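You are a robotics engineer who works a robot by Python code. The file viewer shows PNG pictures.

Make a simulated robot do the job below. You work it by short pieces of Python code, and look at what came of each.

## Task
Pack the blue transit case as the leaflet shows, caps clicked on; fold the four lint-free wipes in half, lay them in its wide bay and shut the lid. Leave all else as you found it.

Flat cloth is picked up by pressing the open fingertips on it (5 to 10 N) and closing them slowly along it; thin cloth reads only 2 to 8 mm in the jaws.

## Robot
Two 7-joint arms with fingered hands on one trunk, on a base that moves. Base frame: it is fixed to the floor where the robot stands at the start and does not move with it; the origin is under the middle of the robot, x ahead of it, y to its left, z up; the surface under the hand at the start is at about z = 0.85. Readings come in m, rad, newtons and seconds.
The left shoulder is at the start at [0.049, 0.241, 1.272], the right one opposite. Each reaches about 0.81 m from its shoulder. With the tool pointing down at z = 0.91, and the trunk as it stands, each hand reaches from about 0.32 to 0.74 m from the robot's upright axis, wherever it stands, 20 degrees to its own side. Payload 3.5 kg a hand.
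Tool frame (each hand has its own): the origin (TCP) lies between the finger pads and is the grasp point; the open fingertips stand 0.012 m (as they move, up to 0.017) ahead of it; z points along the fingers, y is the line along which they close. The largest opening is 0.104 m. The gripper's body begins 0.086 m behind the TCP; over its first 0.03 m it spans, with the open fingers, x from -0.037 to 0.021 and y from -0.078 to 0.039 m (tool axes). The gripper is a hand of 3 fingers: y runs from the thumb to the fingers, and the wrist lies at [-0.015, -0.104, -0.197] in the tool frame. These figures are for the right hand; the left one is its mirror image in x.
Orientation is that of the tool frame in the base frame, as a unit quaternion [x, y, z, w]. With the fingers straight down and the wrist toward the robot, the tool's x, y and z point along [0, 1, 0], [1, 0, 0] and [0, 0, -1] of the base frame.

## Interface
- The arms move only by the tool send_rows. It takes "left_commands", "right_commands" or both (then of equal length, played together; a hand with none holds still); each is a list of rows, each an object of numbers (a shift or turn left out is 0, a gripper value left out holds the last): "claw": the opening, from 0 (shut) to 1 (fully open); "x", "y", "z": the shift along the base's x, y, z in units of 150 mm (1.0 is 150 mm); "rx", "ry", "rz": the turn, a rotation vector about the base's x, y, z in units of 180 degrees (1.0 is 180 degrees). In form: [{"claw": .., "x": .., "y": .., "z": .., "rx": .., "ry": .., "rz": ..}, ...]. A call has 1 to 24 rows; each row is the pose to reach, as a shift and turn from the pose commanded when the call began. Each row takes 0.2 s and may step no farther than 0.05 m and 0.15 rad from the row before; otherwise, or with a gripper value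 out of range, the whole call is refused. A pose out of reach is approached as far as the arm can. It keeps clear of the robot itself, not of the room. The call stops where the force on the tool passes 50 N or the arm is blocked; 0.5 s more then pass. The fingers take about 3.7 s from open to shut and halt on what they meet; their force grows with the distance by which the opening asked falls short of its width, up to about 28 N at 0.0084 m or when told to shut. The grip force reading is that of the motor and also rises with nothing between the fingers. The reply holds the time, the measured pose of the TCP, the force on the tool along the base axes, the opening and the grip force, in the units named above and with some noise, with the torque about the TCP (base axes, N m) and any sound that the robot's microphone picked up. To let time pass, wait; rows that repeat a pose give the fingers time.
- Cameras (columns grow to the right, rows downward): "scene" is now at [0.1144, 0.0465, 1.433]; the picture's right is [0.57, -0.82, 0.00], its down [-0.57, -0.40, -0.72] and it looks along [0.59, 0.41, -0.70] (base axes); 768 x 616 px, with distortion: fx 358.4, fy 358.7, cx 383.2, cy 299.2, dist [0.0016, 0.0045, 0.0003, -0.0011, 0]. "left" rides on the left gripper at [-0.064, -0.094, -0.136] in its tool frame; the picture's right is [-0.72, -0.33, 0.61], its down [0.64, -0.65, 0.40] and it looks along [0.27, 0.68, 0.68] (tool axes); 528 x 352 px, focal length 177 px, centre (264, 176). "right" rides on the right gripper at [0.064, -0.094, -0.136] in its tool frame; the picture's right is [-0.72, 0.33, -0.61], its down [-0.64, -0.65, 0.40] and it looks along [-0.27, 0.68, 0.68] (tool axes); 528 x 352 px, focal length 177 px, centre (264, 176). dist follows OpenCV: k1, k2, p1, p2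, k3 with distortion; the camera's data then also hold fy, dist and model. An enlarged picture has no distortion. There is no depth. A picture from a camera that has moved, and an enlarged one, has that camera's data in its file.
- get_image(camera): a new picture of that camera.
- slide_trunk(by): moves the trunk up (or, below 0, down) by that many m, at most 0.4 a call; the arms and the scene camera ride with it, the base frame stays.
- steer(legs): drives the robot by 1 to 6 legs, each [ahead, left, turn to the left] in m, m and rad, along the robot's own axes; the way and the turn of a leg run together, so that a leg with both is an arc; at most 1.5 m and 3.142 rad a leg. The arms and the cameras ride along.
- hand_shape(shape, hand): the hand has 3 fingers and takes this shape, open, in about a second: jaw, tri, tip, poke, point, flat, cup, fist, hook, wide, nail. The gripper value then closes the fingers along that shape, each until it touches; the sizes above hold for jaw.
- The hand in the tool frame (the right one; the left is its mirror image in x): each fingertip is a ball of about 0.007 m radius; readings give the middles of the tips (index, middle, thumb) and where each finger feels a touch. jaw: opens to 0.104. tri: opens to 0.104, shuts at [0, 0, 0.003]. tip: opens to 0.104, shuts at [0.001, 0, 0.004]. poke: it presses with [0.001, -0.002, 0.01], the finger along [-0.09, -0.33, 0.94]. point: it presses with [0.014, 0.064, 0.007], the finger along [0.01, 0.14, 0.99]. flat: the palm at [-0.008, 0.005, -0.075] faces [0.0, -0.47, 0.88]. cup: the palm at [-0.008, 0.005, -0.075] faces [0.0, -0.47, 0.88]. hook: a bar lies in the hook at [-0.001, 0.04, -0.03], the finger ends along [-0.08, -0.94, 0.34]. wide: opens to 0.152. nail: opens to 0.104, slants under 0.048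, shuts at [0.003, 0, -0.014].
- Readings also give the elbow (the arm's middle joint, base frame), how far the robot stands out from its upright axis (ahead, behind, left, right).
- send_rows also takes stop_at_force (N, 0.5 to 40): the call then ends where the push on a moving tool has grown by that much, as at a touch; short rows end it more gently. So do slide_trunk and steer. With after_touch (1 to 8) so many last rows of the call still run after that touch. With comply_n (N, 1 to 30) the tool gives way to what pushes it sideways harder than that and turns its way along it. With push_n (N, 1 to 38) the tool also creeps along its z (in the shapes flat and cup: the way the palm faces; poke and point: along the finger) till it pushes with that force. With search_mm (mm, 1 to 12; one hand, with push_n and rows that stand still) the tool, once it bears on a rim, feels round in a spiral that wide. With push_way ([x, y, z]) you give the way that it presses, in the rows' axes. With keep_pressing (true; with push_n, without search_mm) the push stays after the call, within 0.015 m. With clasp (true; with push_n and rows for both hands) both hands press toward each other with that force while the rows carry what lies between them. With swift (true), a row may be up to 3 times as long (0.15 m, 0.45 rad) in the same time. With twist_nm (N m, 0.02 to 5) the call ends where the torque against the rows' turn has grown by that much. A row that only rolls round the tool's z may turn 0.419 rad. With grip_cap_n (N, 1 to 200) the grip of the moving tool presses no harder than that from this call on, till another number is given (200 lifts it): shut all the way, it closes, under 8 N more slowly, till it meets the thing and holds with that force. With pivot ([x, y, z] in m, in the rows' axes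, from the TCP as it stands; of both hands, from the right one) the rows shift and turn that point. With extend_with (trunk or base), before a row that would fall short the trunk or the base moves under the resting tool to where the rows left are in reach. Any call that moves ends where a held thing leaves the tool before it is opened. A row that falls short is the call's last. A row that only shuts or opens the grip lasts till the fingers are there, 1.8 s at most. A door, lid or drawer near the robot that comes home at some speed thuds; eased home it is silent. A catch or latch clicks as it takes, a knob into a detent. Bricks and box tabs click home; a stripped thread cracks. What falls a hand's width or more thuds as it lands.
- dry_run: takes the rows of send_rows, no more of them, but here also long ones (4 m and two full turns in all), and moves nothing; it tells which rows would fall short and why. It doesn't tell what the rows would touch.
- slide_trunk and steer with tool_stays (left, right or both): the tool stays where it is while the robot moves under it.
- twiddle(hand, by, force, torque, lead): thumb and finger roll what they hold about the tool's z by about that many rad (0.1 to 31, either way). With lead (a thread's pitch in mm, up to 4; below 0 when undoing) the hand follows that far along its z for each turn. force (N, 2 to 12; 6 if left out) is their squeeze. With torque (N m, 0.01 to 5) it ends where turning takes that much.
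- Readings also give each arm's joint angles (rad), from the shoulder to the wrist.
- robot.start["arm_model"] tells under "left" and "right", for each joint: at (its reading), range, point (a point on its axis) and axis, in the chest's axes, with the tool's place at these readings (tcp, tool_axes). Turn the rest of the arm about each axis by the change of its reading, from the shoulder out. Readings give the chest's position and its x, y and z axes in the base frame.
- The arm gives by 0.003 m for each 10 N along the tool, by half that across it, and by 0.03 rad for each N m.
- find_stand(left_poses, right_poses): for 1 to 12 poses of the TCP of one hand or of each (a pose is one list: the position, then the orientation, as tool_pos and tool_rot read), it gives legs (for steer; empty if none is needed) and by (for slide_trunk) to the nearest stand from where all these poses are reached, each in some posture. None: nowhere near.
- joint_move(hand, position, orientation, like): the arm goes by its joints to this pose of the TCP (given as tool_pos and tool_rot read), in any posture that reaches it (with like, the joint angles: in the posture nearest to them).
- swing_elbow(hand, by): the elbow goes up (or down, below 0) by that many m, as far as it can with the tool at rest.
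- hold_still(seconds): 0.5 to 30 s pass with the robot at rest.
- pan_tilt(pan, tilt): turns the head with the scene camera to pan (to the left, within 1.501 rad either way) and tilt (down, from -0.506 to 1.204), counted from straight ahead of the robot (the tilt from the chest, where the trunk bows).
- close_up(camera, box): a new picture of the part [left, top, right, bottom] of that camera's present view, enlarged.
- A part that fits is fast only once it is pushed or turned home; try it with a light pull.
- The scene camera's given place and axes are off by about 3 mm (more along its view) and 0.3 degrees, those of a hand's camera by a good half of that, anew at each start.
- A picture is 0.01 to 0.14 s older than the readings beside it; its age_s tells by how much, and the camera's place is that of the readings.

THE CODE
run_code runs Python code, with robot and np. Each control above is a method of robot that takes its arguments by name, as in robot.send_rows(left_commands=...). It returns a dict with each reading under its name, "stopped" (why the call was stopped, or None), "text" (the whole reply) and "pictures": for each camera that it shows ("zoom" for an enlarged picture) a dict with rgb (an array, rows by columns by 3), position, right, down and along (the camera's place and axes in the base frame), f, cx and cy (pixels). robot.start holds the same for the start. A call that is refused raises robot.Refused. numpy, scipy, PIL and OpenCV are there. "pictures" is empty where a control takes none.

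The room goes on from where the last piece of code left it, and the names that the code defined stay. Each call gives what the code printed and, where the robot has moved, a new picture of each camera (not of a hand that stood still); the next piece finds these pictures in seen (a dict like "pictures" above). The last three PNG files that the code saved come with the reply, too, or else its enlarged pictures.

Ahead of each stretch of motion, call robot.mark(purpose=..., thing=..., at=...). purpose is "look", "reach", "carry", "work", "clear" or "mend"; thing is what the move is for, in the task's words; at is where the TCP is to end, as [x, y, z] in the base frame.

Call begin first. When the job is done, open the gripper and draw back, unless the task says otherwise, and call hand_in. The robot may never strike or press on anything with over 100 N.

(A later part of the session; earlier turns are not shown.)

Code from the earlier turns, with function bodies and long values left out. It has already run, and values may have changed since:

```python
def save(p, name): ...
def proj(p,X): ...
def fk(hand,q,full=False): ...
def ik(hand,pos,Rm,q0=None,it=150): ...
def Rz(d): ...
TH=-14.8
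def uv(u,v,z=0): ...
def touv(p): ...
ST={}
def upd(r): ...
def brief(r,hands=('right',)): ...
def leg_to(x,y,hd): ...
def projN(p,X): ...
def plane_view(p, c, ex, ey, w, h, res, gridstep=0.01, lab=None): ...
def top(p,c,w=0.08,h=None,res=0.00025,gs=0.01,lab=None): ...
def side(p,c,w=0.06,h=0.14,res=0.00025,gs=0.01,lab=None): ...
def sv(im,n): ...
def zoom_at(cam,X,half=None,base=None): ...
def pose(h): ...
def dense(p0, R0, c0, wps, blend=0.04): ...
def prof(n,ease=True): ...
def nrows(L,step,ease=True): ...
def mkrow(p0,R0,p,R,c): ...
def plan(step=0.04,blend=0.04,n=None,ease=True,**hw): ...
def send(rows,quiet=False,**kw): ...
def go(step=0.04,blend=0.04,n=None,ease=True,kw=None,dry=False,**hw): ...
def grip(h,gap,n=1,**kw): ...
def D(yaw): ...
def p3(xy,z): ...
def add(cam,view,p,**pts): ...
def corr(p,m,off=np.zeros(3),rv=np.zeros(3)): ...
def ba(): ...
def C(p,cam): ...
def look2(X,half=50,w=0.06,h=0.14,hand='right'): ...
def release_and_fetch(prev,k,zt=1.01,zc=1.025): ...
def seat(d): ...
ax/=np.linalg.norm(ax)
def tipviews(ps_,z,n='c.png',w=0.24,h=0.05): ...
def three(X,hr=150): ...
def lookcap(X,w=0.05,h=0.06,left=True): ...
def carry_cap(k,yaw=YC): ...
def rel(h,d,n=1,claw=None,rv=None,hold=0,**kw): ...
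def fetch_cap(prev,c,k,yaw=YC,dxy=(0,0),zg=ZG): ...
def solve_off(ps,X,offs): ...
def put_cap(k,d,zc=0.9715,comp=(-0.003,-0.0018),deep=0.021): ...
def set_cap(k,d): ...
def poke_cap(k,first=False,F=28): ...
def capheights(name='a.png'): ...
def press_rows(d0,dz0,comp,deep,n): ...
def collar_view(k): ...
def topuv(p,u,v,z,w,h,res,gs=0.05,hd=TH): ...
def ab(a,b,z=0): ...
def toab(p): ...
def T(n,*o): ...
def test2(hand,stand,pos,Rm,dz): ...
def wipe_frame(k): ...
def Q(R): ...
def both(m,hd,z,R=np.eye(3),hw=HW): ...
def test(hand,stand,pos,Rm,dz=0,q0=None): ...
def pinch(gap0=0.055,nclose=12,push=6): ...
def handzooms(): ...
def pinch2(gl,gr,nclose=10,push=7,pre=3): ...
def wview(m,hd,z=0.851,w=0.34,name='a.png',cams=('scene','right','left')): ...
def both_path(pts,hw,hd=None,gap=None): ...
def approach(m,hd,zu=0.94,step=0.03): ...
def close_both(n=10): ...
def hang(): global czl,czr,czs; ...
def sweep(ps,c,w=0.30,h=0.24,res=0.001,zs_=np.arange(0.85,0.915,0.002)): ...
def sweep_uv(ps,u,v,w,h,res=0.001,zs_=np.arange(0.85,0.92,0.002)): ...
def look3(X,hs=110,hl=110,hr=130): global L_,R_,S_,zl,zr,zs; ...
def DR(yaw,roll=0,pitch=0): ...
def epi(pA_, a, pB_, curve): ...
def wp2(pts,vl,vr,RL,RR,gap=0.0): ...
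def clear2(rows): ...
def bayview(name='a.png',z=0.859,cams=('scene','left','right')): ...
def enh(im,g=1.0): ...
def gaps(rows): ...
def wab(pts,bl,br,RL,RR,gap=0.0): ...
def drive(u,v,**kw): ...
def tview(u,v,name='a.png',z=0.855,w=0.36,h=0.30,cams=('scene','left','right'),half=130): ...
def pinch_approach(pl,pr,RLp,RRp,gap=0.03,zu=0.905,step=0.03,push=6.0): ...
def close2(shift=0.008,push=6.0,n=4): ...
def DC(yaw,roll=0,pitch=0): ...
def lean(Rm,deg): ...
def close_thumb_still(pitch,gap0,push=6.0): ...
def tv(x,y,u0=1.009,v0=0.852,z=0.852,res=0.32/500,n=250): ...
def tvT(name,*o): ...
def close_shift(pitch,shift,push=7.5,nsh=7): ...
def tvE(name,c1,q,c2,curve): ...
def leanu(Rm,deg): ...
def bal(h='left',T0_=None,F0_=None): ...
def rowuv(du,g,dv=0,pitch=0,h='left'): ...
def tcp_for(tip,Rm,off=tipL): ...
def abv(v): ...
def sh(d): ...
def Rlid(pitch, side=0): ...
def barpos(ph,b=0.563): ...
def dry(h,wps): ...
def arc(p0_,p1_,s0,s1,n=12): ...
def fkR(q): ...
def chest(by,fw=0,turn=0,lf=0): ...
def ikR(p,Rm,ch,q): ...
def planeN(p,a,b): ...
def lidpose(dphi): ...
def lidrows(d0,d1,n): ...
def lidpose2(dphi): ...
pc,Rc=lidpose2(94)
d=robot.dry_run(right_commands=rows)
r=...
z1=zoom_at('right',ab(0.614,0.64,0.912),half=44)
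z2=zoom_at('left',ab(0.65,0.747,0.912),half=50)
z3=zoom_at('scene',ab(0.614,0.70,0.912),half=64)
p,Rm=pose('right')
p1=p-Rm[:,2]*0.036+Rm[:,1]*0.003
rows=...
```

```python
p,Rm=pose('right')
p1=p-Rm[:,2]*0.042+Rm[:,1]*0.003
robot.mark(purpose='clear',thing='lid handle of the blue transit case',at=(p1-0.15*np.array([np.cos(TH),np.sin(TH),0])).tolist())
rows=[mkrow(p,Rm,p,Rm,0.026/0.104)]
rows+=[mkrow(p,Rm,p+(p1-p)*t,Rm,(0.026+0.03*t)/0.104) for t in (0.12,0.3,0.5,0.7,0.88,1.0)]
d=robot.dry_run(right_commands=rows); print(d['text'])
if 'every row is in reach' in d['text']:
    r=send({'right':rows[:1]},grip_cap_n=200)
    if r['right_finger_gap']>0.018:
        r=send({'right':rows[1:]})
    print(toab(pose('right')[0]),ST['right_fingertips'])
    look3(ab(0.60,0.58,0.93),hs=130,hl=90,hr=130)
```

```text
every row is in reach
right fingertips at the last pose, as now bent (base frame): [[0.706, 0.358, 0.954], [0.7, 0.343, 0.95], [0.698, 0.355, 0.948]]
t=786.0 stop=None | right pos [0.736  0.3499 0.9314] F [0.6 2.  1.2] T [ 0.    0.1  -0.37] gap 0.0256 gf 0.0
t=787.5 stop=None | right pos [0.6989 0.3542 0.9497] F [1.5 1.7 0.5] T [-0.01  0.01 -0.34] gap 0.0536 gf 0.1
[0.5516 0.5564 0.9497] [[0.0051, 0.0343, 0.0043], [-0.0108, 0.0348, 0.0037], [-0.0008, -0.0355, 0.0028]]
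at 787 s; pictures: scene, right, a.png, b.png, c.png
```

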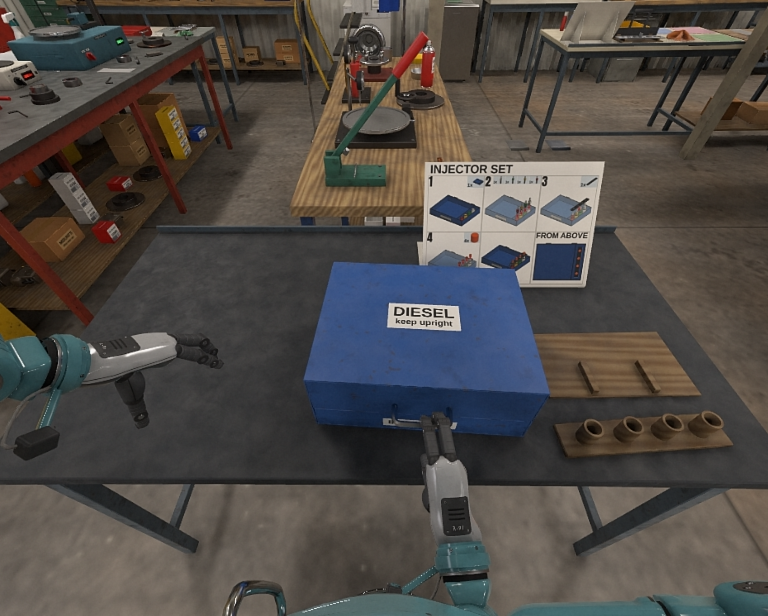

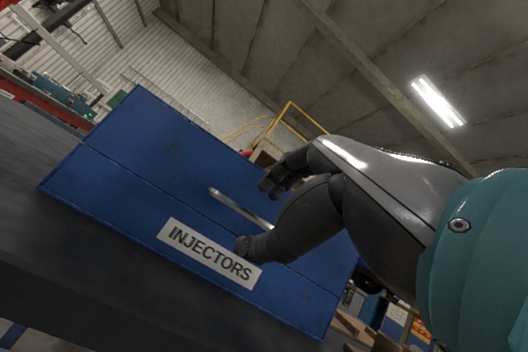

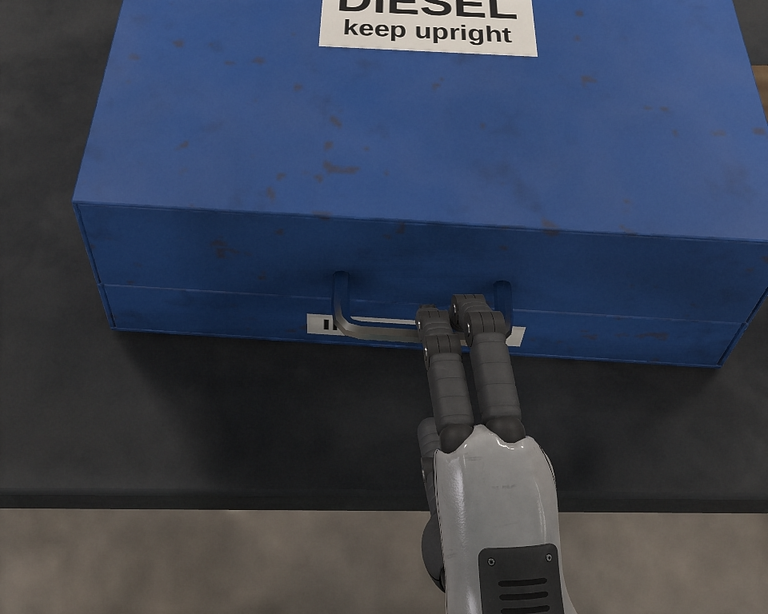

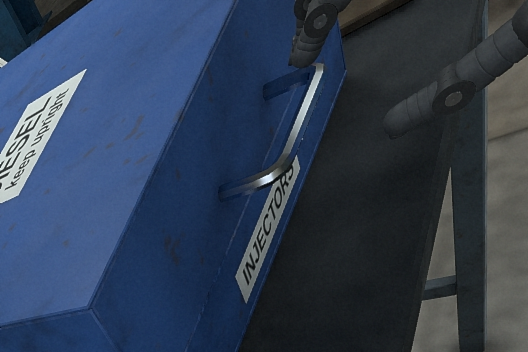

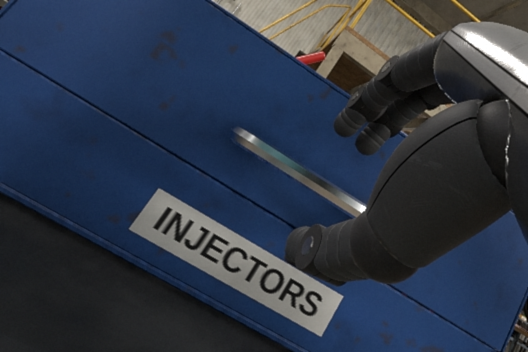

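```python
r=upd(robot.steer(legs=[[-0.15,0,0]])); brief(r,('left','right'))
print(toab(pose('right')[0]),toab(pose('left')[0]))
z1=zoom_at('scene',ab(0.76,0.50,0.93),half=150); save(z1,'a.png')
z3=zoom_at('scene',ab(1.08,0.36,0.98),half=90); save(z3,'b.png')
z2=zoom_at('right',ab(0.614,0.60,0.92),half=110); save(z2,'c.png')
```

```text
t=789.1 stop=None | left pos [0.6844 0.7316 1.0309] F [-0.2 -0.6 -0.4] T [ 0.06 -0.03  0.05] gap 0.1015 gf 0.0 | right pos [0.5532 0.3929 0.9497] F [0.5 1.9 1.3] T [ 0.    0.13 -0.35] gap 0.0540 gf 0.0
[0.4012 0.5472 0.9497] [0.4189 0.91   1.0309]
at 789 s; pictures: scene, right, left, a.png, b.png, c.png
```

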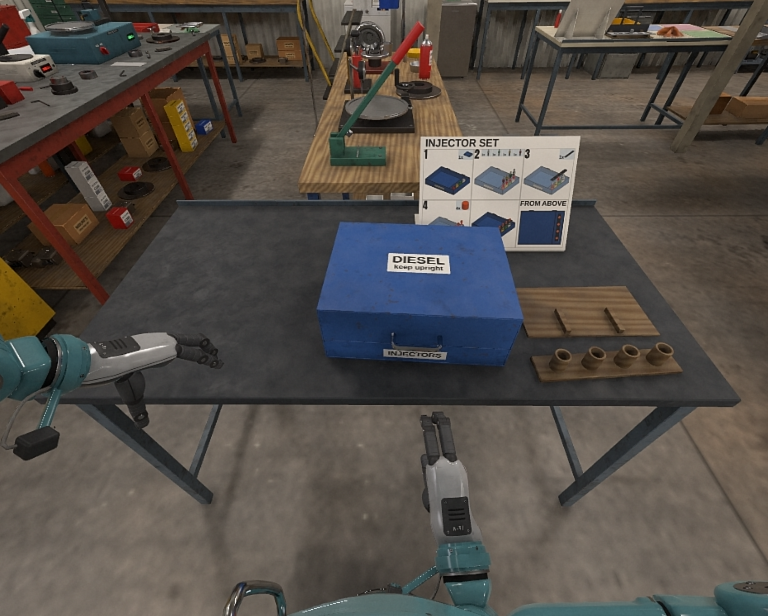

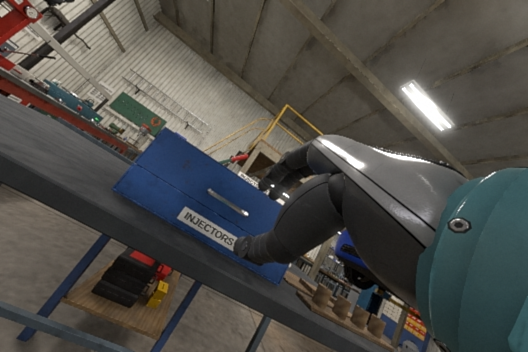

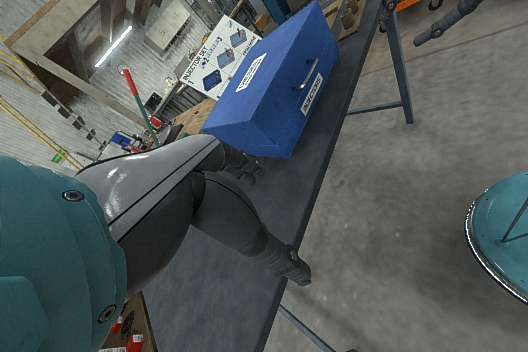

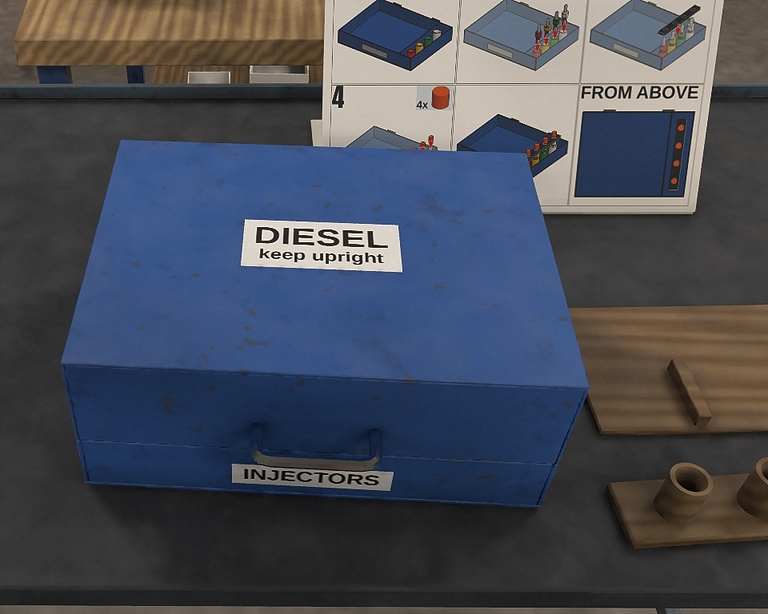

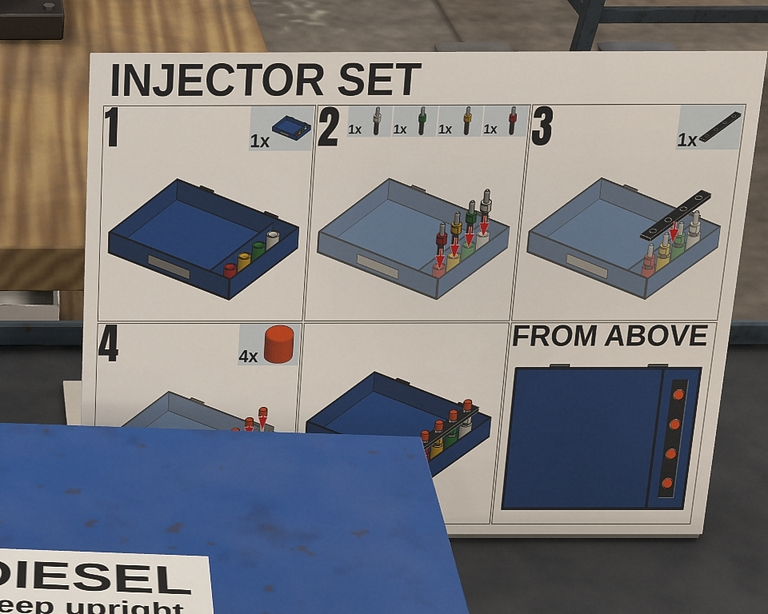

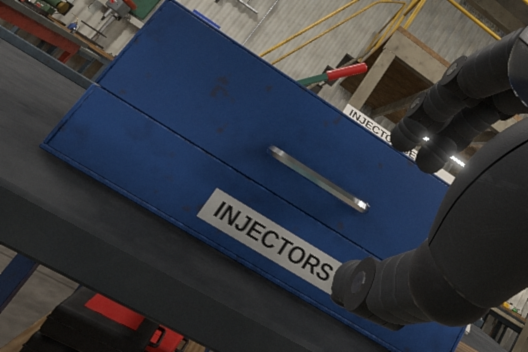

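Request:
hand_in()

```text
Handed in.
```

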